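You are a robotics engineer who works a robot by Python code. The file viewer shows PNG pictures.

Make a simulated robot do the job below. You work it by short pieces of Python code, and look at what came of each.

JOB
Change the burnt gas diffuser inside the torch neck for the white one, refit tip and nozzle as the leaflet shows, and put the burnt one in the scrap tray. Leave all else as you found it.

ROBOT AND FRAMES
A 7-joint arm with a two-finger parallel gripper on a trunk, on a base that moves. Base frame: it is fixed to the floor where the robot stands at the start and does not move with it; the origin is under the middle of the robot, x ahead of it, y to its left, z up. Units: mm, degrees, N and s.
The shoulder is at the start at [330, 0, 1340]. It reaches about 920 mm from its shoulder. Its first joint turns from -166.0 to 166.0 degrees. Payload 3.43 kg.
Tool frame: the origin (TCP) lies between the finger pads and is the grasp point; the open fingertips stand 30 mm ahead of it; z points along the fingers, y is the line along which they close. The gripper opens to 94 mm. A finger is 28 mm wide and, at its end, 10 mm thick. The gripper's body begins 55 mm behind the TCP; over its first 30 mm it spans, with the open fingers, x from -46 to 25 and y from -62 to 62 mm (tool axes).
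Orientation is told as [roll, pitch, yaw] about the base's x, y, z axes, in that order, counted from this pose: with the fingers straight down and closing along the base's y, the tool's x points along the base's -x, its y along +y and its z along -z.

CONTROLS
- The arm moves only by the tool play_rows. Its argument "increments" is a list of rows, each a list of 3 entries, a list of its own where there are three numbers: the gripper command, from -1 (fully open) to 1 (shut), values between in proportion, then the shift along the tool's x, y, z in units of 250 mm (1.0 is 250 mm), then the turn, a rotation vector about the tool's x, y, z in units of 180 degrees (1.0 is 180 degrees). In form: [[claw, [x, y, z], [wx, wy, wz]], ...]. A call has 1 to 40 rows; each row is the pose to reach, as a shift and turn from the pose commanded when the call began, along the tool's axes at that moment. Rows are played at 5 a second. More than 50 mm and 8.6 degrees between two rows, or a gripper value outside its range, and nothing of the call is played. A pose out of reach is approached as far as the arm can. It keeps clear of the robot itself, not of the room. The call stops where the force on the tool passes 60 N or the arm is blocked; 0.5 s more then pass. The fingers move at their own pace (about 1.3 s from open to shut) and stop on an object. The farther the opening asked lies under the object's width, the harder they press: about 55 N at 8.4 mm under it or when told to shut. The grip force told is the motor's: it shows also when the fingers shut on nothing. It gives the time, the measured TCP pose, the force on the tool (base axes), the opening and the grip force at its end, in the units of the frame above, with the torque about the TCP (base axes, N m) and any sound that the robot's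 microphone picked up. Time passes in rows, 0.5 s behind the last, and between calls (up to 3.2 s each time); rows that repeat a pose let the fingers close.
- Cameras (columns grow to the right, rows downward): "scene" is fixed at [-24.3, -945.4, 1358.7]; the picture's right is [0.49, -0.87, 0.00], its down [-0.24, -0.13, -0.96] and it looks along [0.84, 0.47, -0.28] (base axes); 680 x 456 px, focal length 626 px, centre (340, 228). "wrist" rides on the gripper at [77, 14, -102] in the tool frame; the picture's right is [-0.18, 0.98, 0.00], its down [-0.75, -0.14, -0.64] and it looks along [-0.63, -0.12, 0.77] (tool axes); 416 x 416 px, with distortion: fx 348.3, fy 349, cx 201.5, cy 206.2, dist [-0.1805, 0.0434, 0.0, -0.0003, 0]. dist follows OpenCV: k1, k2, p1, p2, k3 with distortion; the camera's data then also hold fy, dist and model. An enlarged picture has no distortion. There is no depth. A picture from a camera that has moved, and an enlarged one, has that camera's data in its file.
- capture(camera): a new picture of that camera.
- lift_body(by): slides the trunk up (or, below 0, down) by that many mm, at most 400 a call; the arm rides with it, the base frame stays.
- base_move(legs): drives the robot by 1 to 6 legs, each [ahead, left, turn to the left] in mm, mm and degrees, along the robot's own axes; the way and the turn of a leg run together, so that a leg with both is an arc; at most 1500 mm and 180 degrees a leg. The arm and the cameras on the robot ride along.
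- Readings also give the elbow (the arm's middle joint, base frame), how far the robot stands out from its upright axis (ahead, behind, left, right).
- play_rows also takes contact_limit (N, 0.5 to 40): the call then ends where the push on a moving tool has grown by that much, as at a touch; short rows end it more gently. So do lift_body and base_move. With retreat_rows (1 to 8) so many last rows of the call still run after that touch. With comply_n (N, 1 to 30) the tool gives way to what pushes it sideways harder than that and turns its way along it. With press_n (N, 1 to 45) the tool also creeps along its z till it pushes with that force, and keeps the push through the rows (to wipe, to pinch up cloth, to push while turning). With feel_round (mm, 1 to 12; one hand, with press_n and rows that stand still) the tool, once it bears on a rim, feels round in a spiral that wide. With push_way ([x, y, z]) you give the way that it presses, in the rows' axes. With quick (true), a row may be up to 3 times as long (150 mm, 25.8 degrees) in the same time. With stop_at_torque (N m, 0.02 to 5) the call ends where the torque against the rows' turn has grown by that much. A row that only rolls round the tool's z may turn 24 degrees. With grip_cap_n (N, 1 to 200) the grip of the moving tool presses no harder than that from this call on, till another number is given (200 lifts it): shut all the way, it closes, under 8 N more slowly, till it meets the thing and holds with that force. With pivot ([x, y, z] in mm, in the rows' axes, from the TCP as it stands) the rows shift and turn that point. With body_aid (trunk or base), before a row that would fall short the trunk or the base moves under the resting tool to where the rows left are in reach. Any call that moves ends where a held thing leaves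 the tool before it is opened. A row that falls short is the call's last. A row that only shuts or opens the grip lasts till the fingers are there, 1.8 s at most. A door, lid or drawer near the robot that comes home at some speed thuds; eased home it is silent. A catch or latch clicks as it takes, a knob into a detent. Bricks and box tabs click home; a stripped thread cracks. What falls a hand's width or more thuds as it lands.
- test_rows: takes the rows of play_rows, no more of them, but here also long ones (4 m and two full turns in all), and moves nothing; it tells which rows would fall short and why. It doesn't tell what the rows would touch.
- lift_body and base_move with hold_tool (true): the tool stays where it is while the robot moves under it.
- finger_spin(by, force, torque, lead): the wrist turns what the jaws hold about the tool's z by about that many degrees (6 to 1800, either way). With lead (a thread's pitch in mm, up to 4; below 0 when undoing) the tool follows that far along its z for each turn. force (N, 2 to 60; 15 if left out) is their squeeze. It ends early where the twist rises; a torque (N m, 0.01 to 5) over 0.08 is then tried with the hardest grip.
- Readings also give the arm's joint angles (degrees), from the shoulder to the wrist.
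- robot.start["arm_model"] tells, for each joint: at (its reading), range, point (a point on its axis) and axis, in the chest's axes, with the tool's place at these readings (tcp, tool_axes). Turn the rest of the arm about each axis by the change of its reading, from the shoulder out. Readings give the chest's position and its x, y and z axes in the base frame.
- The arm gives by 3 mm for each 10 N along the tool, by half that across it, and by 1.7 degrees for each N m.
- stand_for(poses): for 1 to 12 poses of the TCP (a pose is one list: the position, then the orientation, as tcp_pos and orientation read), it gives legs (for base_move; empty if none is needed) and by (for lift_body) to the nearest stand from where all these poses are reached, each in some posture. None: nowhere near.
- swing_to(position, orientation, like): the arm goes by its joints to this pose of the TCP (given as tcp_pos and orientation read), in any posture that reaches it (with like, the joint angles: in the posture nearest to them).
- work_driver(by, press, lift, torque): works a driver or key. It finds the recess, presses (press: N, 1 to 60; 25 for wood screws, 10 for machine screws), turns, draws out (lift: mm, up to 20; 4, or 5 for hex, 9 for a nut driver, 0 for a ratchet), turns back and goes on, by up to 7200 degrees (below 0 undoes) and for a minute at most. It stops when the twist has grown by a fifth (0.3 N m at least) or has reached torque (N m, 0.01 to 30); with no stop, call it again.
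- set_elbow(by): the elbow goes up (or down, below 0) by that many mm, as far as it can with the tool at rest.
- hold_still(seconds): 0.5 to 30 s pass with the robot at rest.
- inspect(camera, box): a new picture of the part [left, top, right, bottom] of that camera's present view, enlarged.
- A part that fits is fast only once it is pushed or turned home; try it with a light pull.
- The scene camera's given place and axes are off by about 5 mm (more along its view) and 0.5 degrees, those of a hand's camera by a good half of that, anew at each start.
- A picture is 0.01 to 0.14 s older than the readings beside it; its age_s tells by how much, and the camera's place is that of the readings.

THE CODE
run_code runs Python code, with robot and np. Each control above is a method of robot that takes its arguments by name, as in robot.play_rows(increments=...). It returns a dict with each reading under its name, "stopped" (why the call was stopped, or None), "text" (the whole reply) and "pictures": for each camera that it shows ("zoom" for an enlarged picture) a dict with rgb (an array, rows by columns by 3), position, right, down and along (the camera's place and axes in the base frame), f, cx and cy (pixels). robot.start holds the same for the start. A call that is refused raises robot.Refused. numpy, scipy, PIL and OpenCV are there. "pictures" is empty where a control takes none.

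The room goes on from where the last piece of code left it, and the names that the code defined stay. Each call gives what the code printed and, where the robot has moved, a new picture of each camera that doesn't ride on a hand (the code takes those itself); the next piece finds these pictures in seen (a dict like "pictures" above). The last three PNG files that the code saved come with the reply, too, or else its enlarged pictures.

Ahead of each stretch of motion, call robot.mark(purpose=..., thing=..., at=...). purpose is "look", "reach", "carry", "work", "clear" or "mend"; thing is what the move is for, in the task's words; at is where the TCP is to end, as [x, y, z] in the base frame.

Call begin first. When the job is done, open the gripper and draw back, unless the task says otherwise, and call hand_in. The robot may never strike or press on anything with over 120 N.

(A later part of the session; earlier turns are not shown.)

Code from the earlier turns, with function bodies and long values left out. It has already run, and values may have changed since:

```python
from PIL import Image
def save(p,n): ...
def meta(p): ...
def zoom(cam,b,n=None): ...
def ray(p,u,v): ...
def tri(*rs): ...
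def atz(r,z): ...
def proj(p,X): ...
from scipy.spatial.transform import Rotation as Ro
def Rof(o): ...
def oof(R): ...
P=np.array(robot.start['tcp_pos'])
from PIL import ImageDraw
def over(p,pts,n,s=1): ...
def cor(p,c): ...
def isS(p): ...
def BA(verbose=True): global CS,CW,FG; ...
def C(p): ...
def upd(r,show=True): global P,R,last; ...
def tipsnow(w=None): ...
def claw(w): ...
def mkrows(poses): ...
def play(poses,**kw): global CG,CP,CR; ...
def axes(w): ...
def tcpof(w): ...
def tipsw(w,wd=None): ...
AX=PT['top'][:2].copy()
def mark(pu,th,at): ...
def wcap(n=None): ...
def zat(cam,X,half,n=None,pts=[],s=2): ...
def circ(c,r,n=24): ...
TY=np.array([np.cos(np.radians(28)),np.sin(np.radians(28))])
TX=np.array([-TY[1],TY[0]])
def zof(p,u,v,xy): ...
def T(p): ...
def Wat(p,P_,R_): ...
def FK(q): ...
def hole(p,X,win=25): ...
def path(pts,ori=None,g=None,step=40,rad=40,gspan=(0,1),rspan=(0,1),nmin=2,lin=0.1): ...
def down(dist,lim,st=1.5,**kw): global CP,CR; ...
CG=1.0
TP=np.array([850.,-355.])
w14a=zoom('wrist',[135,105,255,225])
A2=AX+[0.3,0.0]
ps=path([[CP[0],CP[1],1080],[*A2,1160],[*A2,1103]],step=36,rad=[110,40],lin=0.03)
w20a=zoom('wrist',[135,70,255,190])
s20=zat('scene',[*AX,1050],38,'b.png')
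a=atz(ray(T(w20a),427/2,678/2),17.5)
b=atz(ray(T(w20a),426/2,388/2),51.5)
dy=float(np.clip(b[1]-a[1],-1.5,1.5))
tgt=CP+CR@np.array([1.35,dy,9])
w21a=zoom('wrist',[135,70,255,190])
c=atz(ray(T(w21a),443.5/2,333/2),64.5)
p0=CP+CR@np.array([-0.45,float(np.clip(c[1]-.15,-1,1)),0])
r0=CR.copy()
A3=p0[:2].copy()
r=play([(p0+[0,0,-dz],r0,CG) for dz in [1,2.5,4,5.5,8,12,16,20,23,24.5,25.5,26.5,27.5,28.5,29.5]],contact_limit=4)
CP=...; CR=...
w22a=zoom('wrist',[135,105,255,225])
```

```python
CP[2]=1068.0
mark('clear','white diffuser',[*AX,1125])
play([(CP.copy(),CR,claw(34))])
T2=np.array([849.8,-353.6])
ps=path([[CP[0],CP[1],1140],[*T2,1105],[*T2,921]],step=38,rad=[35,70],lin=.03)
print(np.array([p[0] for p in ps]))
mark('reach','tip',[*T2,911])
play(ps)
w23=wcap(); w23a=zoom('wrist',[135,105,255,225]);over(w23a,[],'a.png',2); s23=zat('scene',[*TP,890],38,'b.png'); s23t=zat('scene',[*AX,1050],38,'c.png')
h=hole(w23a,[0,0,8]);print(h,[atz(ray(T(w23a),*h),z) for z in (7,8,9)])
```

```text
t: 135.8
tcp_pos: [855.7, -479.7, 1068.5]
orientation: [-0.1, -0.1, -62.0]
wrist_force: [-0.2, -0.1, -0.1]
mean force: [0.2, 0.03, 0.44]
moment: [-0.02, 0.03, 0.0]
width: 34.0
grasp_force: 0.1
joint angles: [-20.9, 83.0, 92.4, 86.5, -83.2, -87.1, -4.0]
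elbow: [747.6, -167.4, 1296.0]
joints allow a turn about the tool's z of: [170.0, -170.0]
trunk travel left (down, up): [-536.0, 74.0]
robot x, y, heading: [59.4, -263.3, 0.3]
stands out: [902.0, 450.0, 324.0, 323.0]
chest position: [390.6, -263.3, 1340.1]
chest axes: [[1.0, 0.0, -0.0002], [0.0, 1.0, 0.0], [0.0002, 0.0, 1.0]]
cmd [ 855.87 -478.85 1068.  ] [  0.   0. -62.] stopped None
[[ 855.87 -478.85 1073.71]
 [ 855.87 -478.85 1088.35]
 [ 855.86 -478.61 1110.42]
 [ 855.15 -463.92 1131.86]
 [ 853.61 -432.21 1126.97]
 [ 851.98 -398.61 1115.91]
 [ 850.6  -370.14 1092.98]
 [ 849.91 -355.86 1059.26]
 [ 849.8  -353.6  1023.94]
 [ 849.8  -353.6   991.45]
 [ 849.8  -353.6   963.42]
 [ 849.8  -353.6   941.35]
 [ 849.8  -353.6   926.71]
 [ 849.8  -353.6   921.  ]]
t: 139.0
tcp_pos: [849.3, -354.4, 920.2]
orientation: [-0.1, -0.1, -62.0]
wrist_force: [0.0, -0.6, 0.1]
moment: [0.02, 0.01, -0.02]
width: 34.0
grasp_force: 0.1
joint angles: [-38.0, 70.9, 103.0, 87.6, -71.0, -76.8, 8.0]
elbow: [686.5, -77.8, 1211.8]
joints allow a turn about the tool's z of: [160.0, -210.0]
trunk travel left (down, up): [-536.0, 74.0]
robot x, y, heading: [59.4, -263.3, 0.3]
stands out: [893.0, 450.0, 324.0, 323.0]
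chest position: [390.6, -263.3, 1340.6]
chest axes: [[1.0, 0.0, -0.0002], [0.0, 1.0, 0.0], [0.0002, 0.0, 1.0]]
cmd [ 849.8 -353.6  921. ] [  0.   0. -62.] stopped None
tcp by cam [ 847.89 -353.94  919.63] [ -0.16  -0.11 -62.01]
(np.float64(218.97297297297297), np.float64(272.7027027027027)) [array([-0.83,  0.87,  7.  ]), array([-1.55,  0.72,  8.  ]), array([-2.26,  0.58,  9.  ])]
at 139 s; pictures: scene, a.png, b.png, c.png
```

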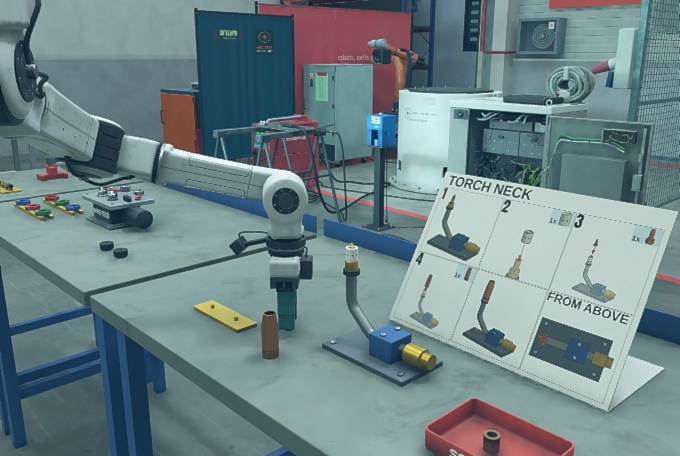

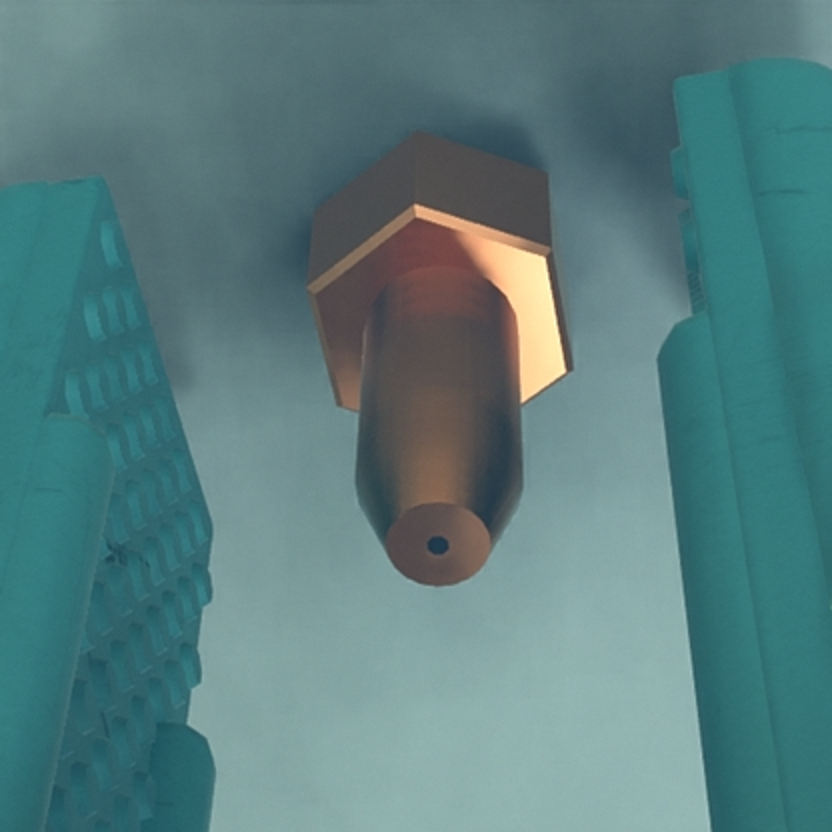

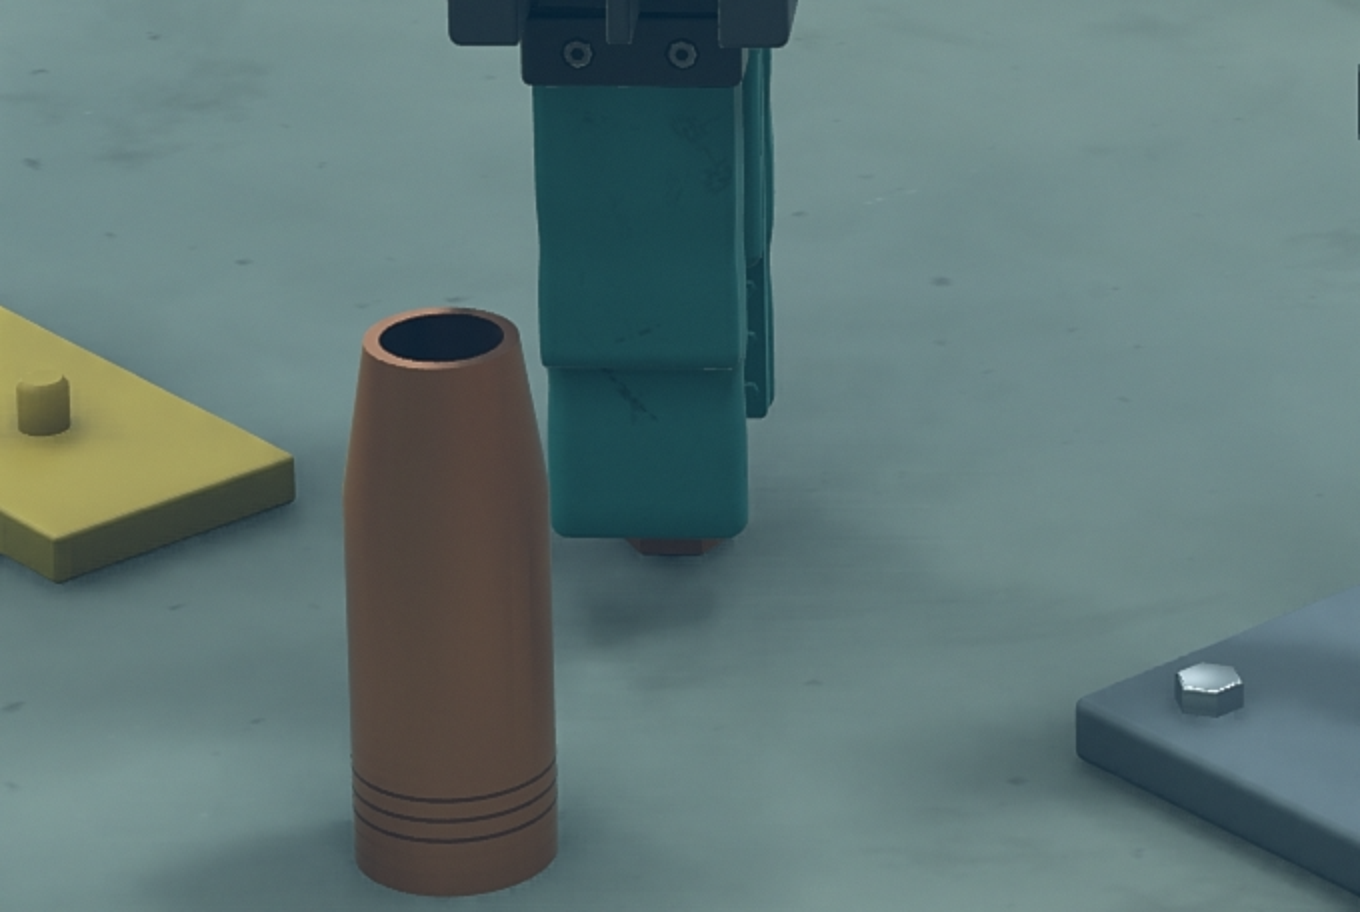

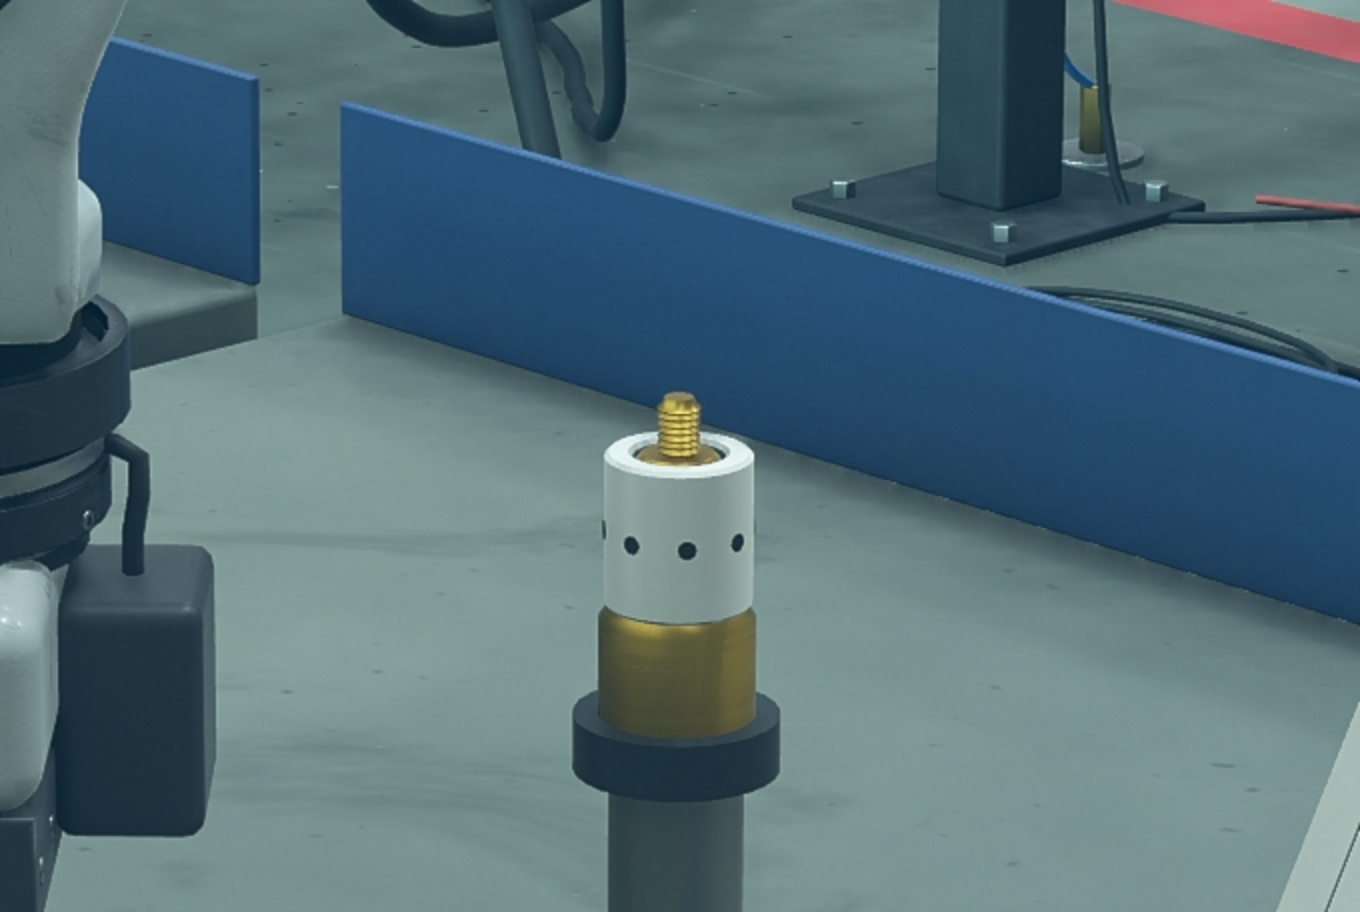

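```python
tgt=CP+CR@np.array([-1.35,0.5,8.8])
play(path([tgt],g=claw(25),step=5))
w24a=zoom('wrist',[135,115,255,235]);h=hole(w24a,[0,0,-2]);e=atz(ray(T(w24a),*h),-1.8)-[.65,.28,0];print(e)
s24=zat('scene',[*TP,890],38,'c.png')
tgt=CP+CR@np.array([np.clip(e[0],-.8,.8),np.clip(e[1],-.8,.8),0])
play([(tgt,CR,1.0)]*2,grip_cap_n=25)
w25a=zoom('wrist',[135,115,255,235]);over(w25a,[],'a.png',2);h=hole(w25a,[0,0,-2]);print(h,atz(ray(T(w25a),*h),-2)); s25=zat('scene',[*TP,890],38,'b.png')
```

```text
t: 140.0
tcp_pos: [851.7, -354.9, 911.9]
orientation: [-0.2, -0.1, -62.0]
wrist_force: [-0.4, 0.0, 0.8]
moment: [0.02, 0.0, 0.03]
width: 24.8
grasp_force: 0.1
joint angles: [-37.5, 70.1, 103.2, 86.3, -70.6, -76.3, 8.6]
elbow: [684.5, -82.7, 1207.8]
joints allow a turn about the tool's z of: [160.0, -220.0]
trunk travel left (down, up): [-536.0, 74.0]
robot x, y, heading: [59.4, -263.3, 0.3]
stands out: [895.0, 450.0, 324.0, 323.0]
chest position: [390.6, -263.3, 1340.6]
chest axes: [[1.0, 0.0, -0.0002], [0.0, 1.0, 0.0], [0.0002, 0.0, 1.0]]
cmd [ 850.88 -354.56  912.2 ] [  0.   0. -62.] stopped None
[ 0.48 -0.75 -1.8 ]
t: 141.4
tcp_pos: [849.3, -354.7, 912.3]
orientation: [-0.2, -0.1, -62.0]
wrist_force: [-0.4, -0.1, 1.3]
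moment: [-0.02, 0.04, 0.01]
width: 15.4
grasp_force: 21.0
joint angles: [-37.7, 70.1, 103.2, 86.6, -70.5, -76.4, 8.4]
elbow: [684.9, -83.1, 1208.2]
joints allow a turn about the tool's z of: [160.0, -220.0]
trunk travel left (down, up): [-536.0, 74.0]
robot x, y, heading: [59.4, -263.3, 0.3]
stands out: [894.0, 450.0, 324.0, 323.0]
chest position: [390.6, -263.2, 1340.7]
chest axes: [[1.0, 0.0, -0.0002], [0.0, 1.0, -0.0001], [0.0002, 0.0001, 1.0]]
cmd [ 849.99 -354.49  912.2 ] [  0.   0. -62.] stopped None
(np.float64(211.4390243902439), np.float64(276.3048780487805)) [ 0.72  0.45 -2.  ]
at 141 s; pictures: scene, c.png, a.png, b.png
```

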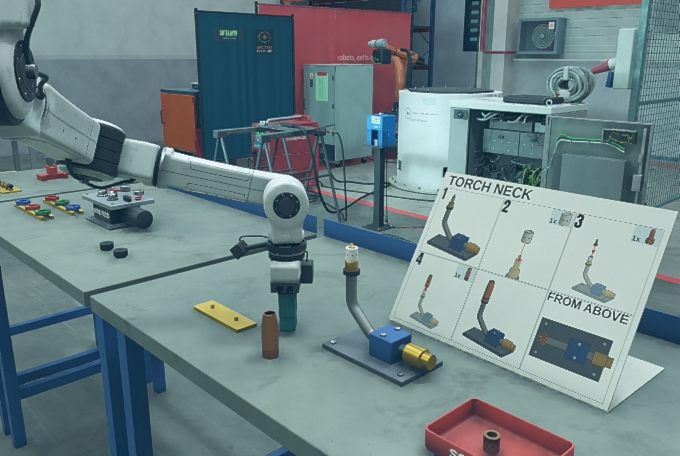

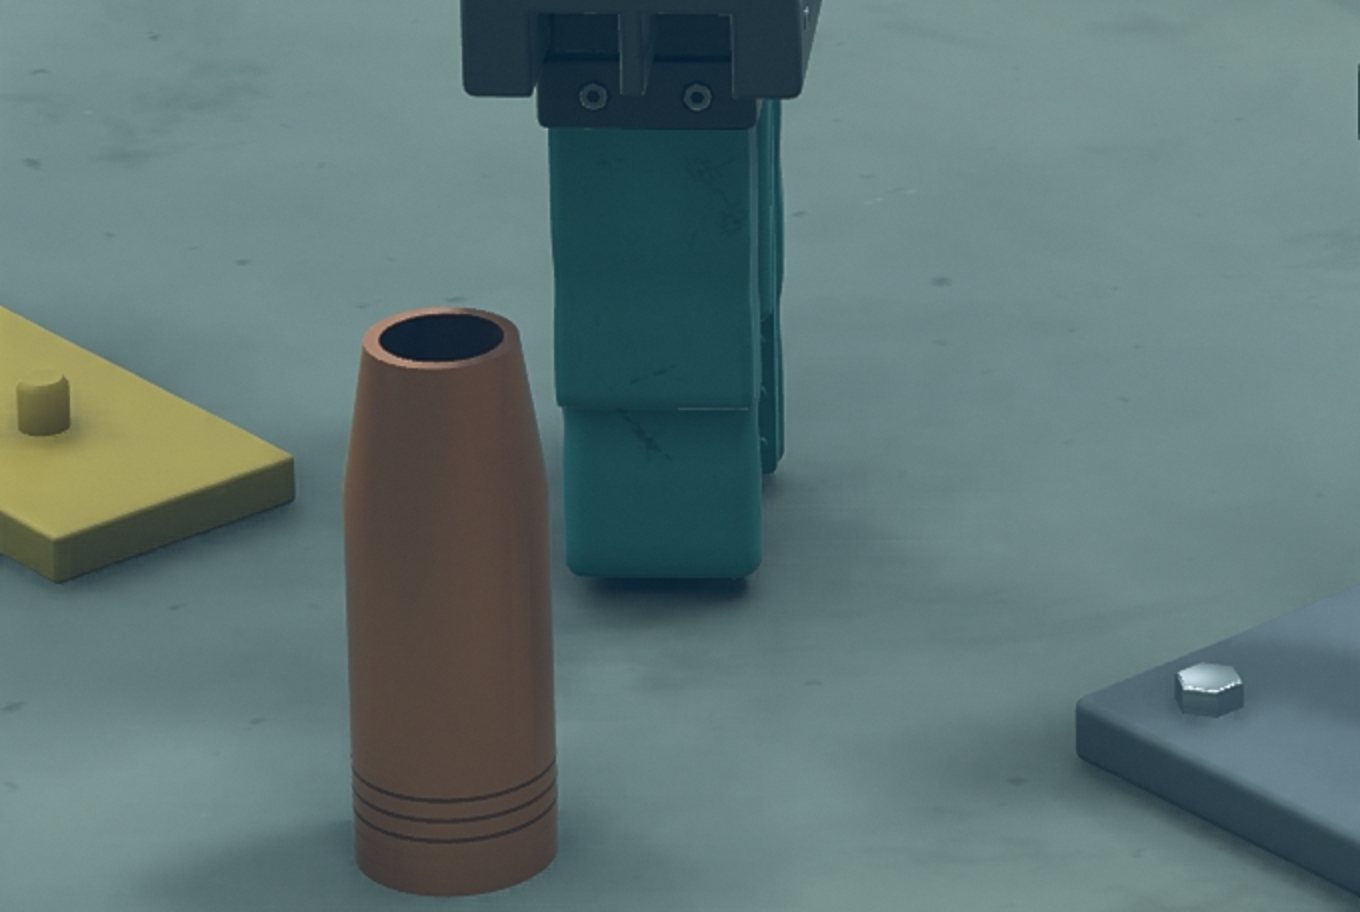

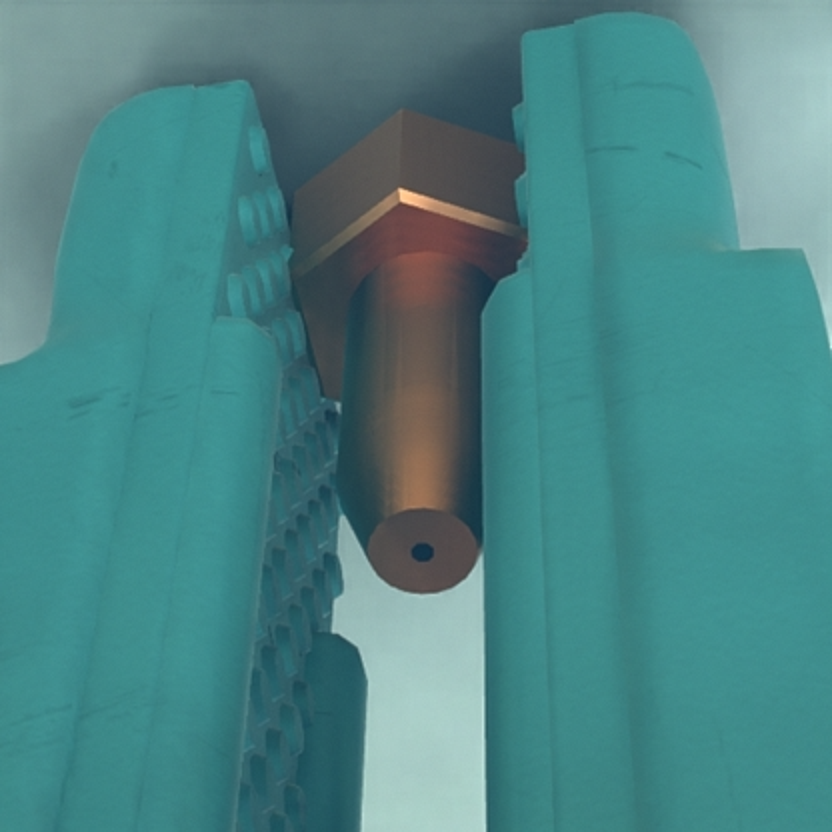

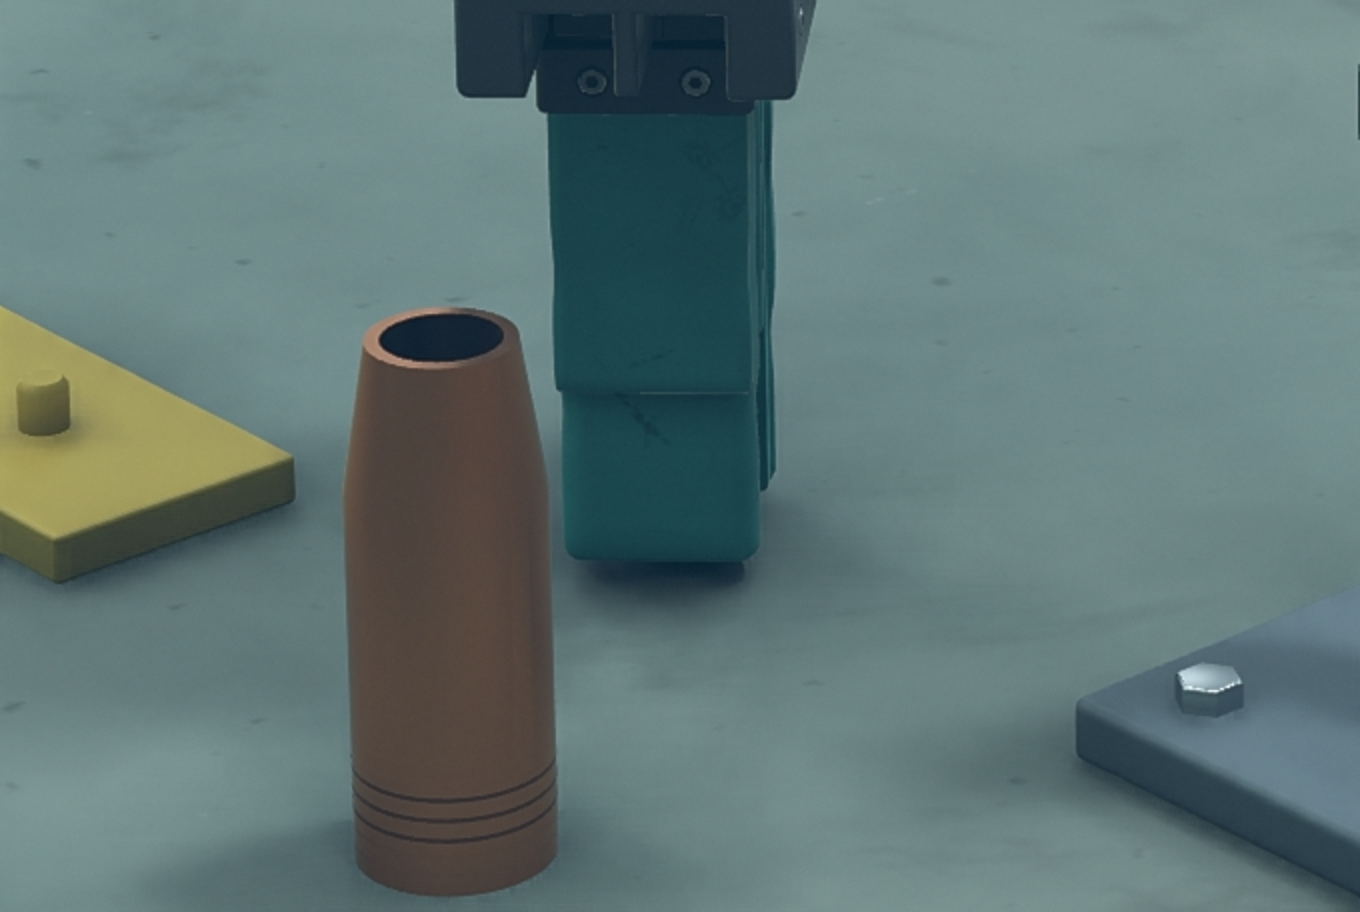

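```python
A4=A3+0.85*TX-0.25*TY
ps=path([[CP[0],CP[1],1110],[*A4,1150],[*A4,1102]],[0.1,0.1,-62],step=36,rad=[70,35],lin=.06)
ps+=[(np.array([*A4,z]),ps[-1][1],1.0) for z in (1099.5,1098,1097)]
print(np.array([p[0] for p in ps]))
mark('carry','tip',[*AX,1090])
play(ps)
w26=wcap(); w26a=zoom('wrist',[135,90,255,210]);over(w26a,[],'a.png',2); s26=zat('scene',[*AX,1050],38,'b.png')
h=hole(w26a,[0,0,-2]);print(h,atz(ray(T(w26a),*h),-2))
```

```text
[[ 849.99 -354.49  918.33]
 [ 849.99 -354.49  932.87]
 [ 849.99 -354.49  954.41]
 [ 849.99 -354.49  981.56]
 [ 849.99 -354.49 1012.91]
 [ 850.   -354.72 1047.06]
 [ 850.29 -361.69 1081.75]
 [ 851.14 -381.68 1110.73]
 [ 852.39 -410.87 1128.  ]
 [ 853.65 -440.6  1137.84]
 [ 854.78 -467.02 1140.18]
 [ 855.23 -477.71 1122.65]
 [ 855.25 -478.22 1108.13]
 [ 855.25 -478.22 1102.  ]
 [ 855.25 -478.22 1099.5 ]
 [ 855.25 -478.22 1098.  ]
 [ 855.25 -478.22 1097.  ]]
t: 145.3
tcp_pos: [854.4, -476.4, 1098.7]
orientation: [0.2, 0.0, -62.0]
wrist_force: [0.5, -0.5, -0.4]
moment: [-0.01, -0.01, 0.01]
width: 15.4
grasp_force: 21.5
joint angles: [-21.2, 85.8, 90.7, 87.7, -85.6, -89.2, -4.6]
elbow: [747.5, -163.7, 1314.4]
joints allow a turn about the tool's z of: [170.0, -170.0]
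trunk travel left (down, up): [-536.0, 74.0]
robot x, y, heading: [59.4, -263.3, 0.3]
stands out: [900.0, 450.0, 324.0, 323.0]
chest position: [389.2, -263.7, 1338.9]
chest axes: [[1.0, 0.0, -0.0002], [0.0, 1.0, 0.0], [0.0002, 0.0, 1.0]]
cmd [ 855.25 -478.22 1097.  ] [  0.1   0.1 -62. ] stopped None
tcp by cam [ 853.47 -478.06 1097.76] [  0.16   0.02 -62.02]
(np.float64(182.60399999999998), np.float64(351.3)) [ 2.81 -2.33 -2.  ]
at 145 s; pictures: scene, a.png, b.png
```

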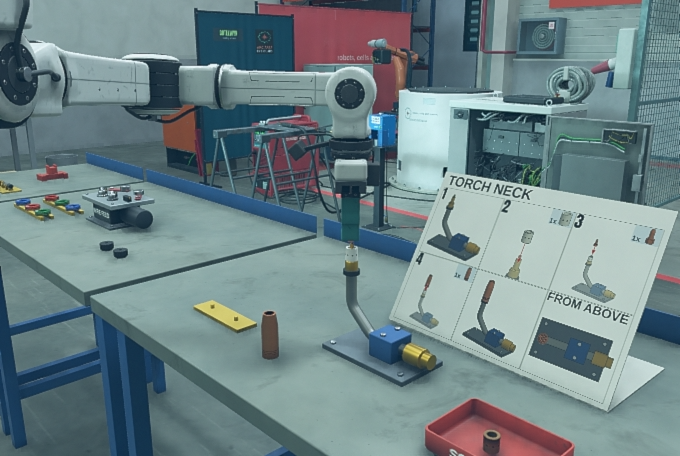

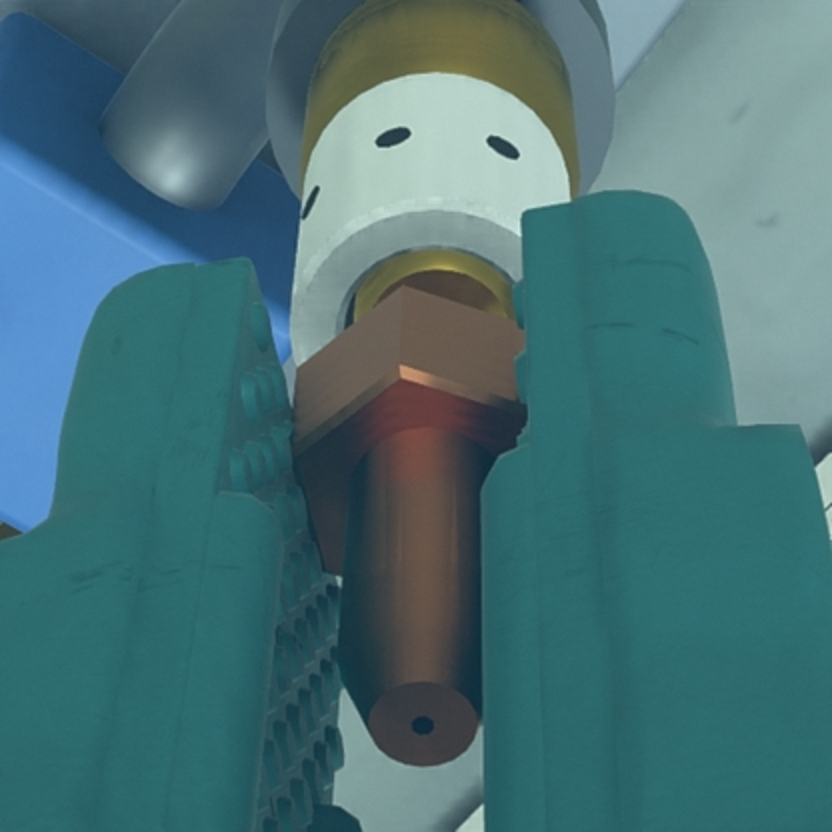

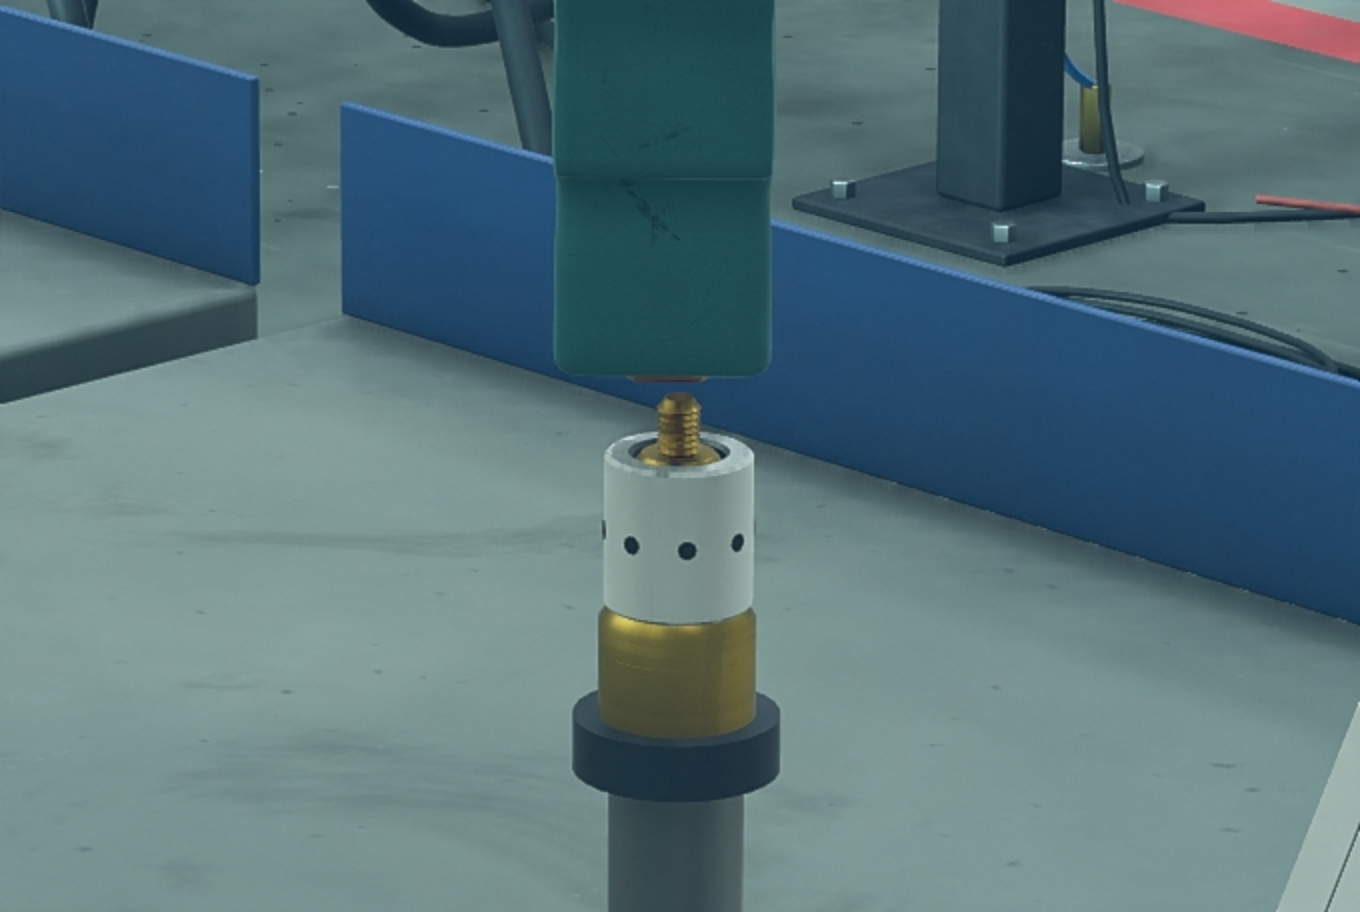

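```python
def crop(p,box,n,s=6,pts=[],q=None):
    im=Image.fromarray(np.asarray(p['rgb']).astype(np.uint8)).crop(box);im=im.resize((im.width*s,im.height*s),Image.BICUBIC);d=ImageDraw.Draw(im)
    for X in pts:
        u,v=(proj(q,X)-box[:2])*s; d.ellipse([u-1.5,v-1.5,u+1.5,v+1.5],fill=(255,0,0))
    im.save(n)
crop(s26,[270,165,410,255],'a.png',8)
print('hex bottom',zof(s26,669/2,382/2,AX-8*TY))
print('tip top',atz(ray(T(w26a),422.5/2,725.5/2),-.6),'hex vertex bottom',atz(ray(T(w26a),404/2,286/2),32.8))
def collar(p,uL,uR,v,z):
    # tool y of a cylinder's axis from its two silhouette edges, at tool x about 0
    o,d1=ray(T(p),uL/2,v/2);o,d2=ray(T(p),uR/2,v/2)
    a=(np.arctan2(d1[1],-d1[0])+np.arctan2(d2[1],-d2[0]))/2
    return [round(o[1]+np.tan(a)*(o[0]-x),2) for x in z]
print('now collar',collar(w26a,267,615,95,[-2.2+.7]),'tip shaft',collar(w26a,343,503,520,[-.1]))
print('ref w14',collar(w14a,229,636,165,[-1.15+.7]),'ref w21',collar(w21a,269,621,220,[-.5+.7]),'w20',collar(w20a,260,603,170,[1.55+.7]))
over(T(w26a),circ([-1.5,.4,47],6)+circ([-1.5,.4,47],10.4)+circ([-1.5,.4,84],14.5)+circ([-.2,.25,32.8],9.24,6)+[[-.2,.25,-.6]],'b.png',2)
```

```text
hex bottom [ 847.82 -482.21 1063.06]
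tip top [-0.33  0.18 -0.6 ] hex vertex bottom [ 9.05  0.19 32.8 ]
now collar [np.float64(0.04)] tip shaft [np.float64(-0.1)]
ref w14 [np.float64(0.05)] ref w21 [np.float64(0.7)] w20 [np.float64(-0.11)]
at 145 s; pictures: a.png, b.png
```

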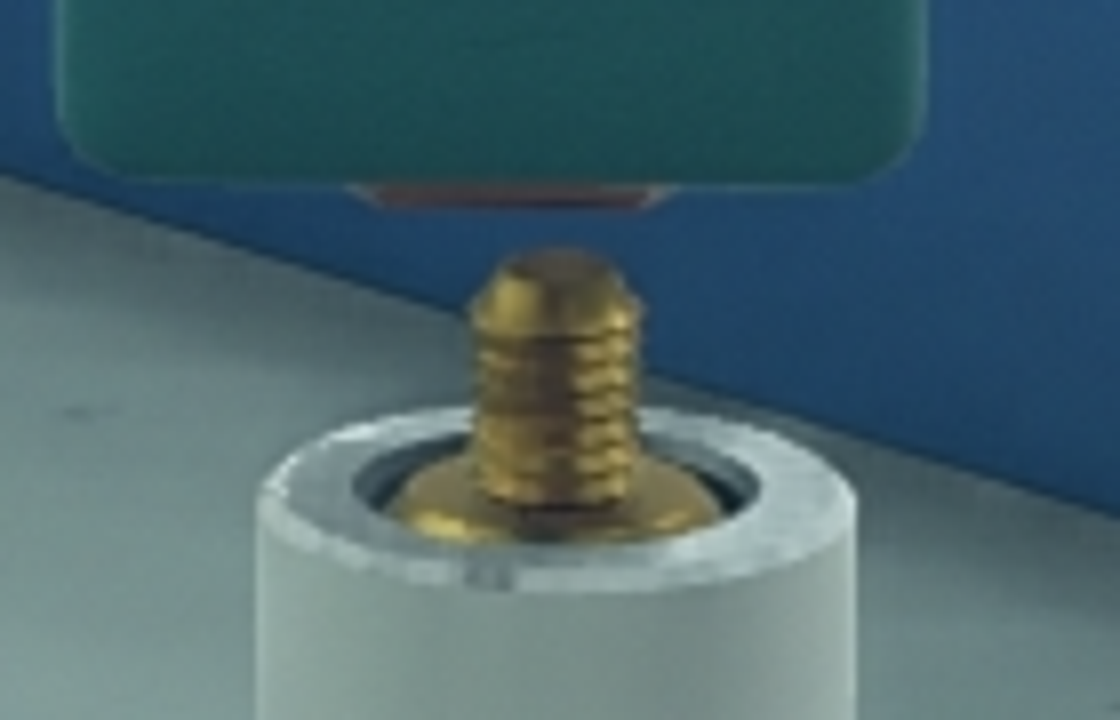

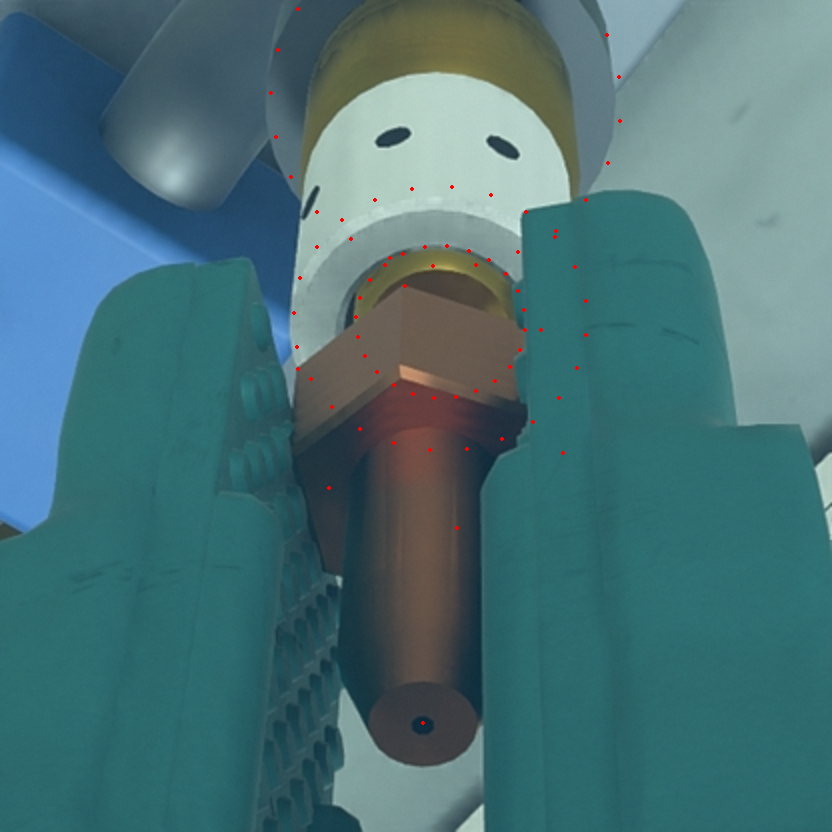

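```python
tgt=CP+CR@np.array([-1.25,-0.05,3])
play(path([tgt],step=2))
w27a=zoom('wrist',[135,90,255,210]);s27=zat('scene',[*AX,1050],38)
crop(s27,[270,165,410,255],'a.png',8)
over(T(w27a),circ([-.2,.2,44],6)+circ([-.2,.2,44.7],10.4)+circ([-.2,.2,81],14.5),'b.png',2)
```

```text
t: 145.9
tcp_pos: [854.9, -479.1, 1094.9]
orientation: [0.2, 0.1, -61.8]
wrist_force: [1.1, -0.1, 0.2]
moment: [-0.01, 0.0, -0.01]
width: 15.4
grasp_force: 20.7
joint angles: [-20.9, 85.4, 90.9, 87.2, -85.3, -89.1, -4.5]
elbow: [748.7, -170.9, 1312.3]
joints allow a turn about the tool's z of: [170.0, -170.0]
trunk travel left (down, up): [-536.0, 74.0]
robot x, y, heading: [59.4, -263.3, 0.3]
stands out: [900.0, 450.0, 324.0, 323.0]
chest position: [389.2, -263.7, 1338.9]
chest axes: [[1.0, 0.0, -0.0003], [0.0, 1.0, 0.0], [0.0003, 0.0, 1.0]]
cmd [ 855.8  -479.34 1094.  ] [  0.1   0.1 -62. ] stopped None
at 146 s; pictures: scene, a.png, b.png
```

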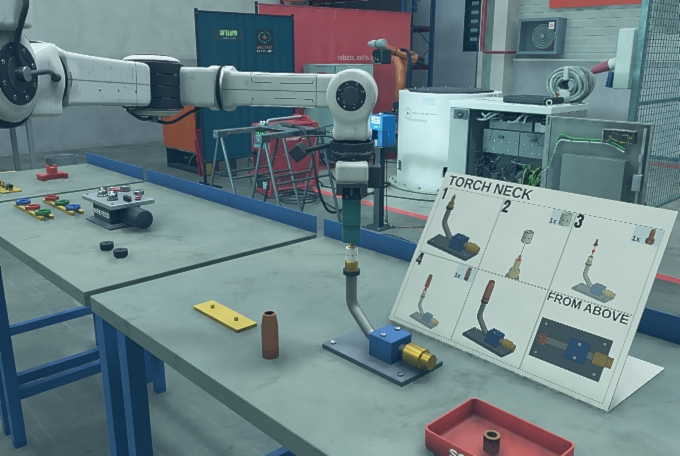

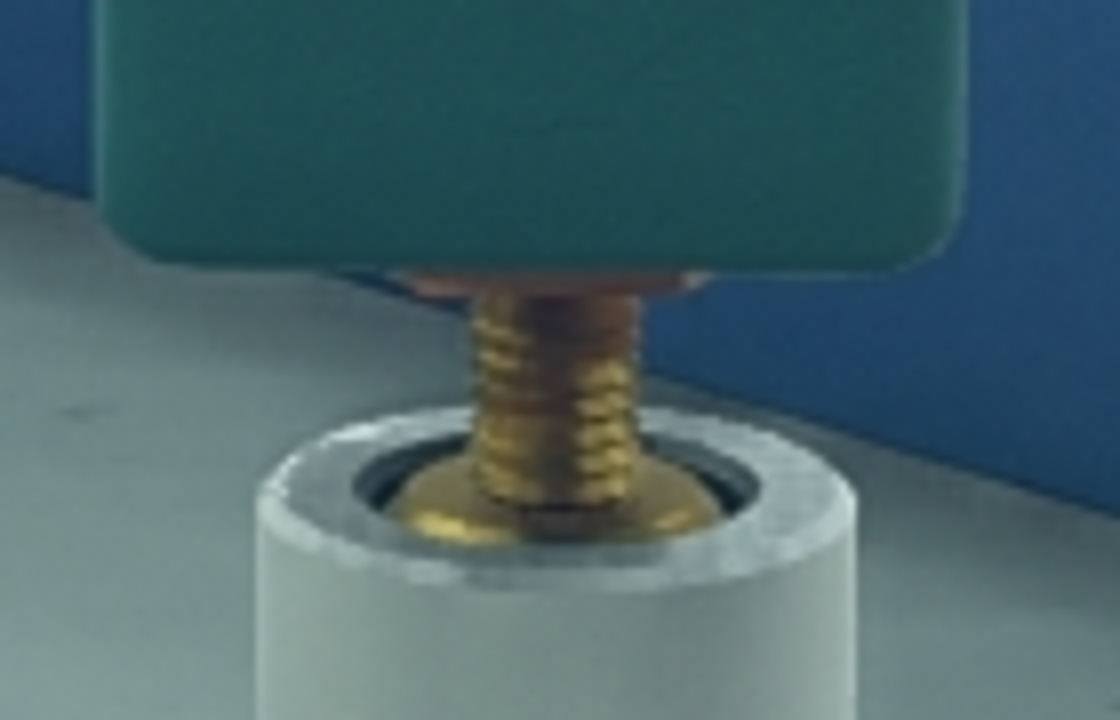

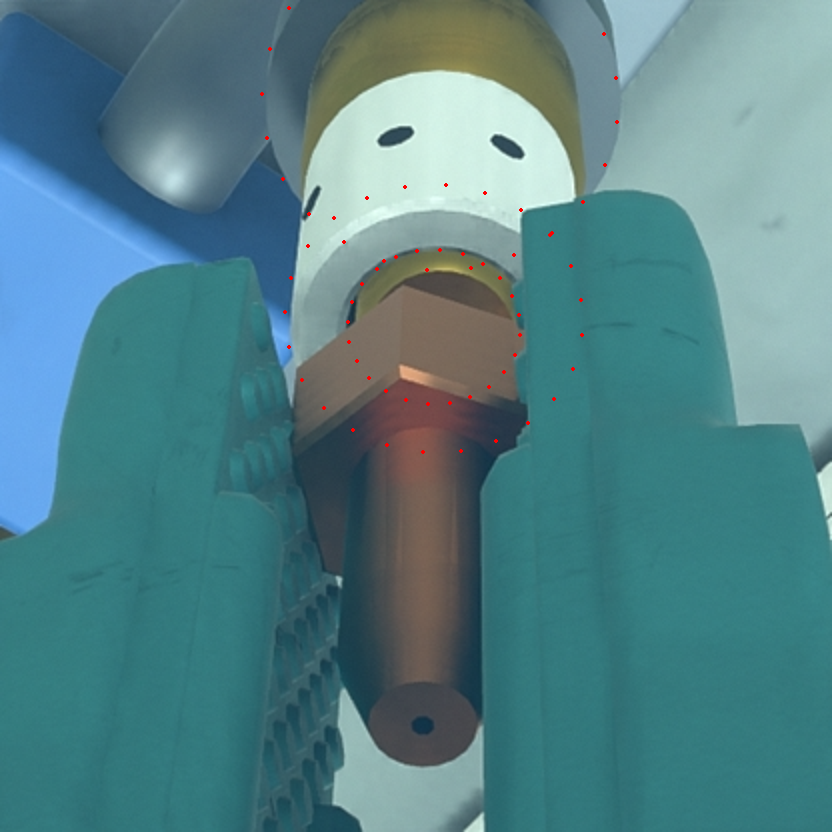

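```python
p0=CP+CR@np.array([-0.1,0.25,0]);r0=CR.copy();A5=p0[:2].copy()
r=play([(p0+[0,0,-dz],r0,CG) for dz in np.arange(.8,8.1,.8)],contact_limit=4)
if r['stopped']: CP=np.array([p0[0],p0[1],P[2]-.8]);CR=r0
w28a=zoom('wrist',[135,90,255,210]);s28=zat('scene',[*AX,1050],38)
crop(s28,[270,165,410,255],'a.png',8);over(w28a,[],'b.png',2)
```

```text
t: 148.1
tcp_pos: [855.7, -477.9, 1091.0]
orientation: [0.3, 0.2, -61.8]
wrist_force: [2.6, 2.1, 2.1]
moment: [0.07, -0.02, -0.01]
width: 15.4
grasp_force: 21.2
joint angles: [-20.8, 85.0, 91.1, 87.1, -84.8, -88.9, -4.5]
elbow: [751.0, -163.9, 1303.7]
joints allow a turn about the tool's z of: [170.0, -170.0]
trunk travel left (down, up): [-535.0, 75.0]
robot x, y, heading: [59.4, -263.3, 0.3]
stands out: [901.0, 450.0, 324.0, 323.0]
chest position: [389.3, -263.6, 1338.9]
chest axes: [[1.0, 0.0001, -0.0003], [-0.0001, 1.0, -0.0001], [0.0003, 0.0001, 1.0]]
stopped in row 8: the force on the tool changed by as much as was asked; the commanded pose now lies on the row's line, as far along as the tool got
cmd [ 856.06 -479.31 1086.  ] [  0.1   0.1 -62. ] stopped stopped in row 8: the force on the tool changed by as much as was asked; the commanded pose now lies on the row's line, as far along as the tool got
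at 148 s; pictures: scene, a.png, b.png
```

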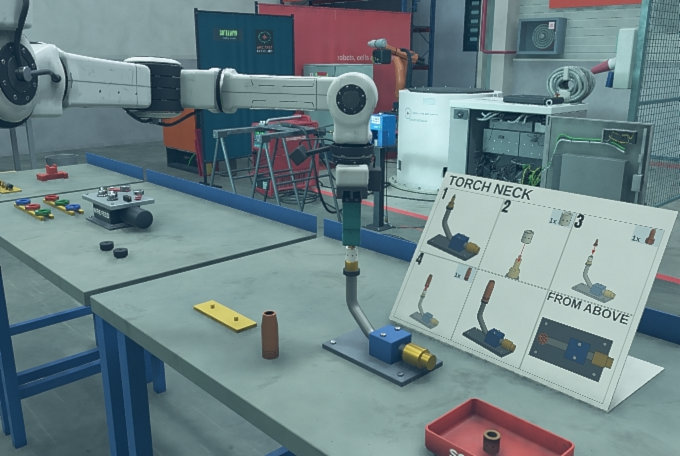

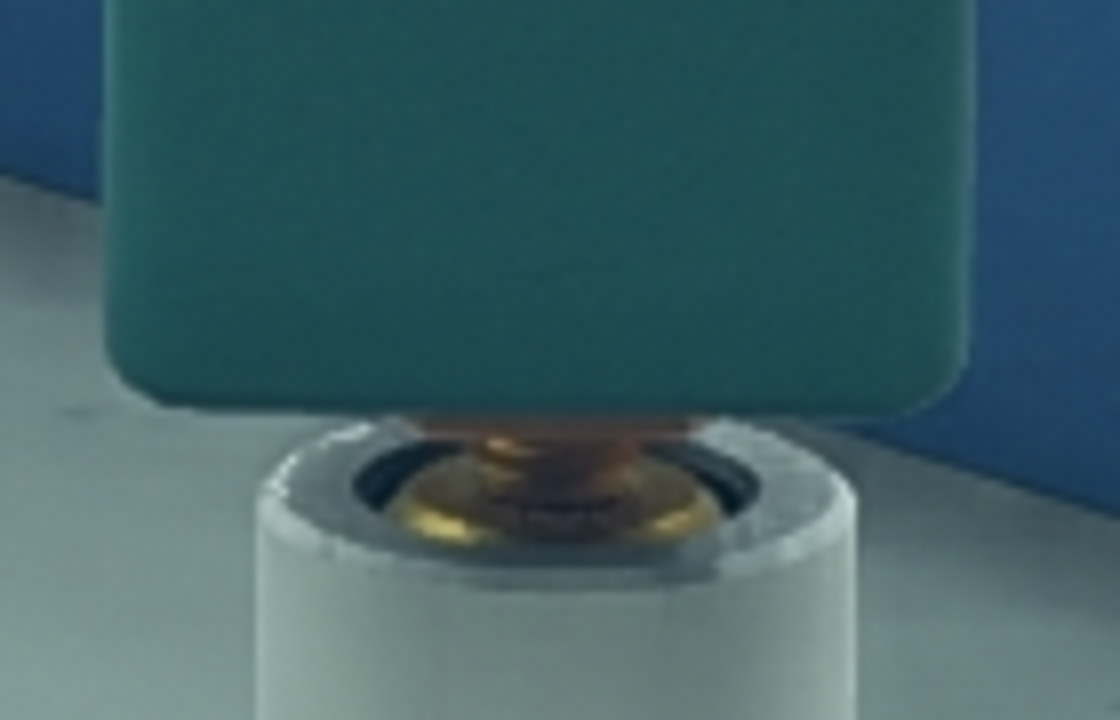

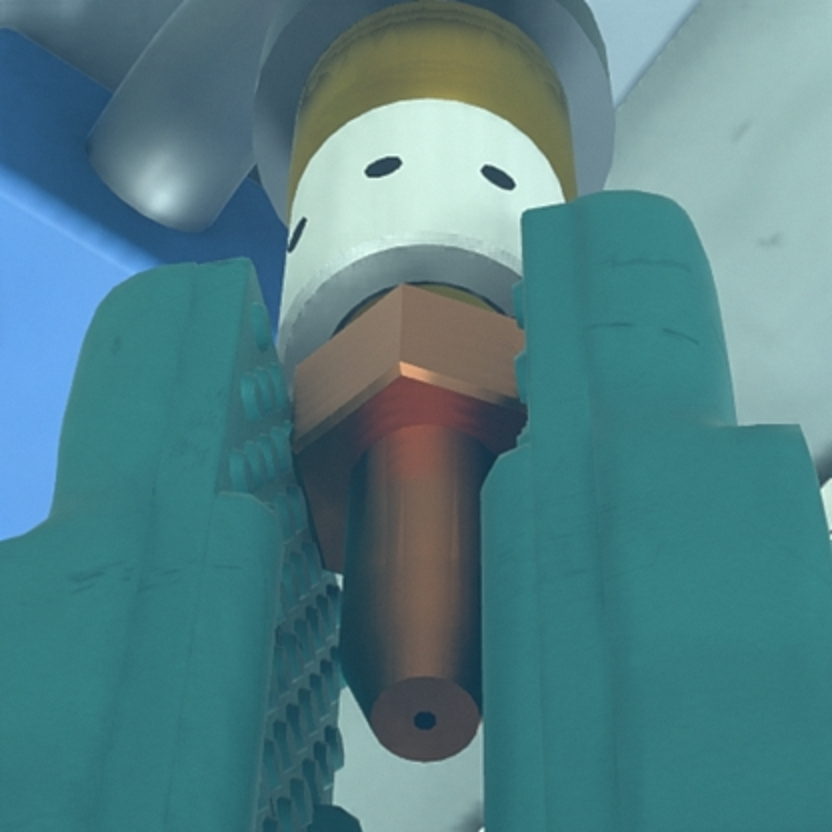

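```python
off=np.array([-0.8,0,0])
c=CP+CR@off+np.r_[0.4*TY,0]; r0=Rof([0,0,-62]); AXC=c[:2].copy(); z0=CP[2]
ps=[]
for a in np.arange(8,121,8):
    Rm=r0@Ro.from_rotvec([0,0,np.radians(a)]).as_matrix()
    ps.append((c-Rm@off+[0,0,-0.5-a/360],Rm,1.0))
mark('work','tip',[*AX,1089])
play(ps,stop_at_torque=0.2)
w29a=zoom('wrist',[135,115,255,235]);s29=zat('scene',[*AX,1050],38,'a.png');over(w29a,[],'b.png',2)
h=hole(w29a,[0,0,-2]);print(h,atz(ray(T(w29a),*h),-.6))
```

```text
t: 151.4
tcp_pos: [856.8, -478.8, 1089.2]
orientation: [-0.3, -0.1, 177.8]
wrist_force: [-1.3, 3.5, 1.3]
moment: [0.02, 0.02, 0.0]
width: 15.4
grasp_force: 21.3
joint angles: [-20.6, 86.1, 92.6, 86.6, -86.1, -87.5, 116.0]
elbow: [749.8, -170.4, 1316.6]
joints allow a turn about the tool's z of: [50.0, -290.0]
trunk travel left (down, up): [-535.0, 75.0]
robot x, y, heading: [59.4, -263.3, 0.3]
stands out: [903.0, 450.0, 324.0, 323.0]
chest position: [389.0, -263.5, 1339.4]
chest axes: [[1.0, 0.0, -0.0001], [0.0, 1.0, -0.0001], [0.0001, 0.0001, 1.0]]
cmd [ 857.59 -479.86 1089.37] [  0.   0. 178.] stopped None
(np.float64(209.8846153846154), np.float64(274.7051282051282)) [-0.11  0.09 -0.6 ]
at 151 s; pictures: scene, a.png, b.png
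```

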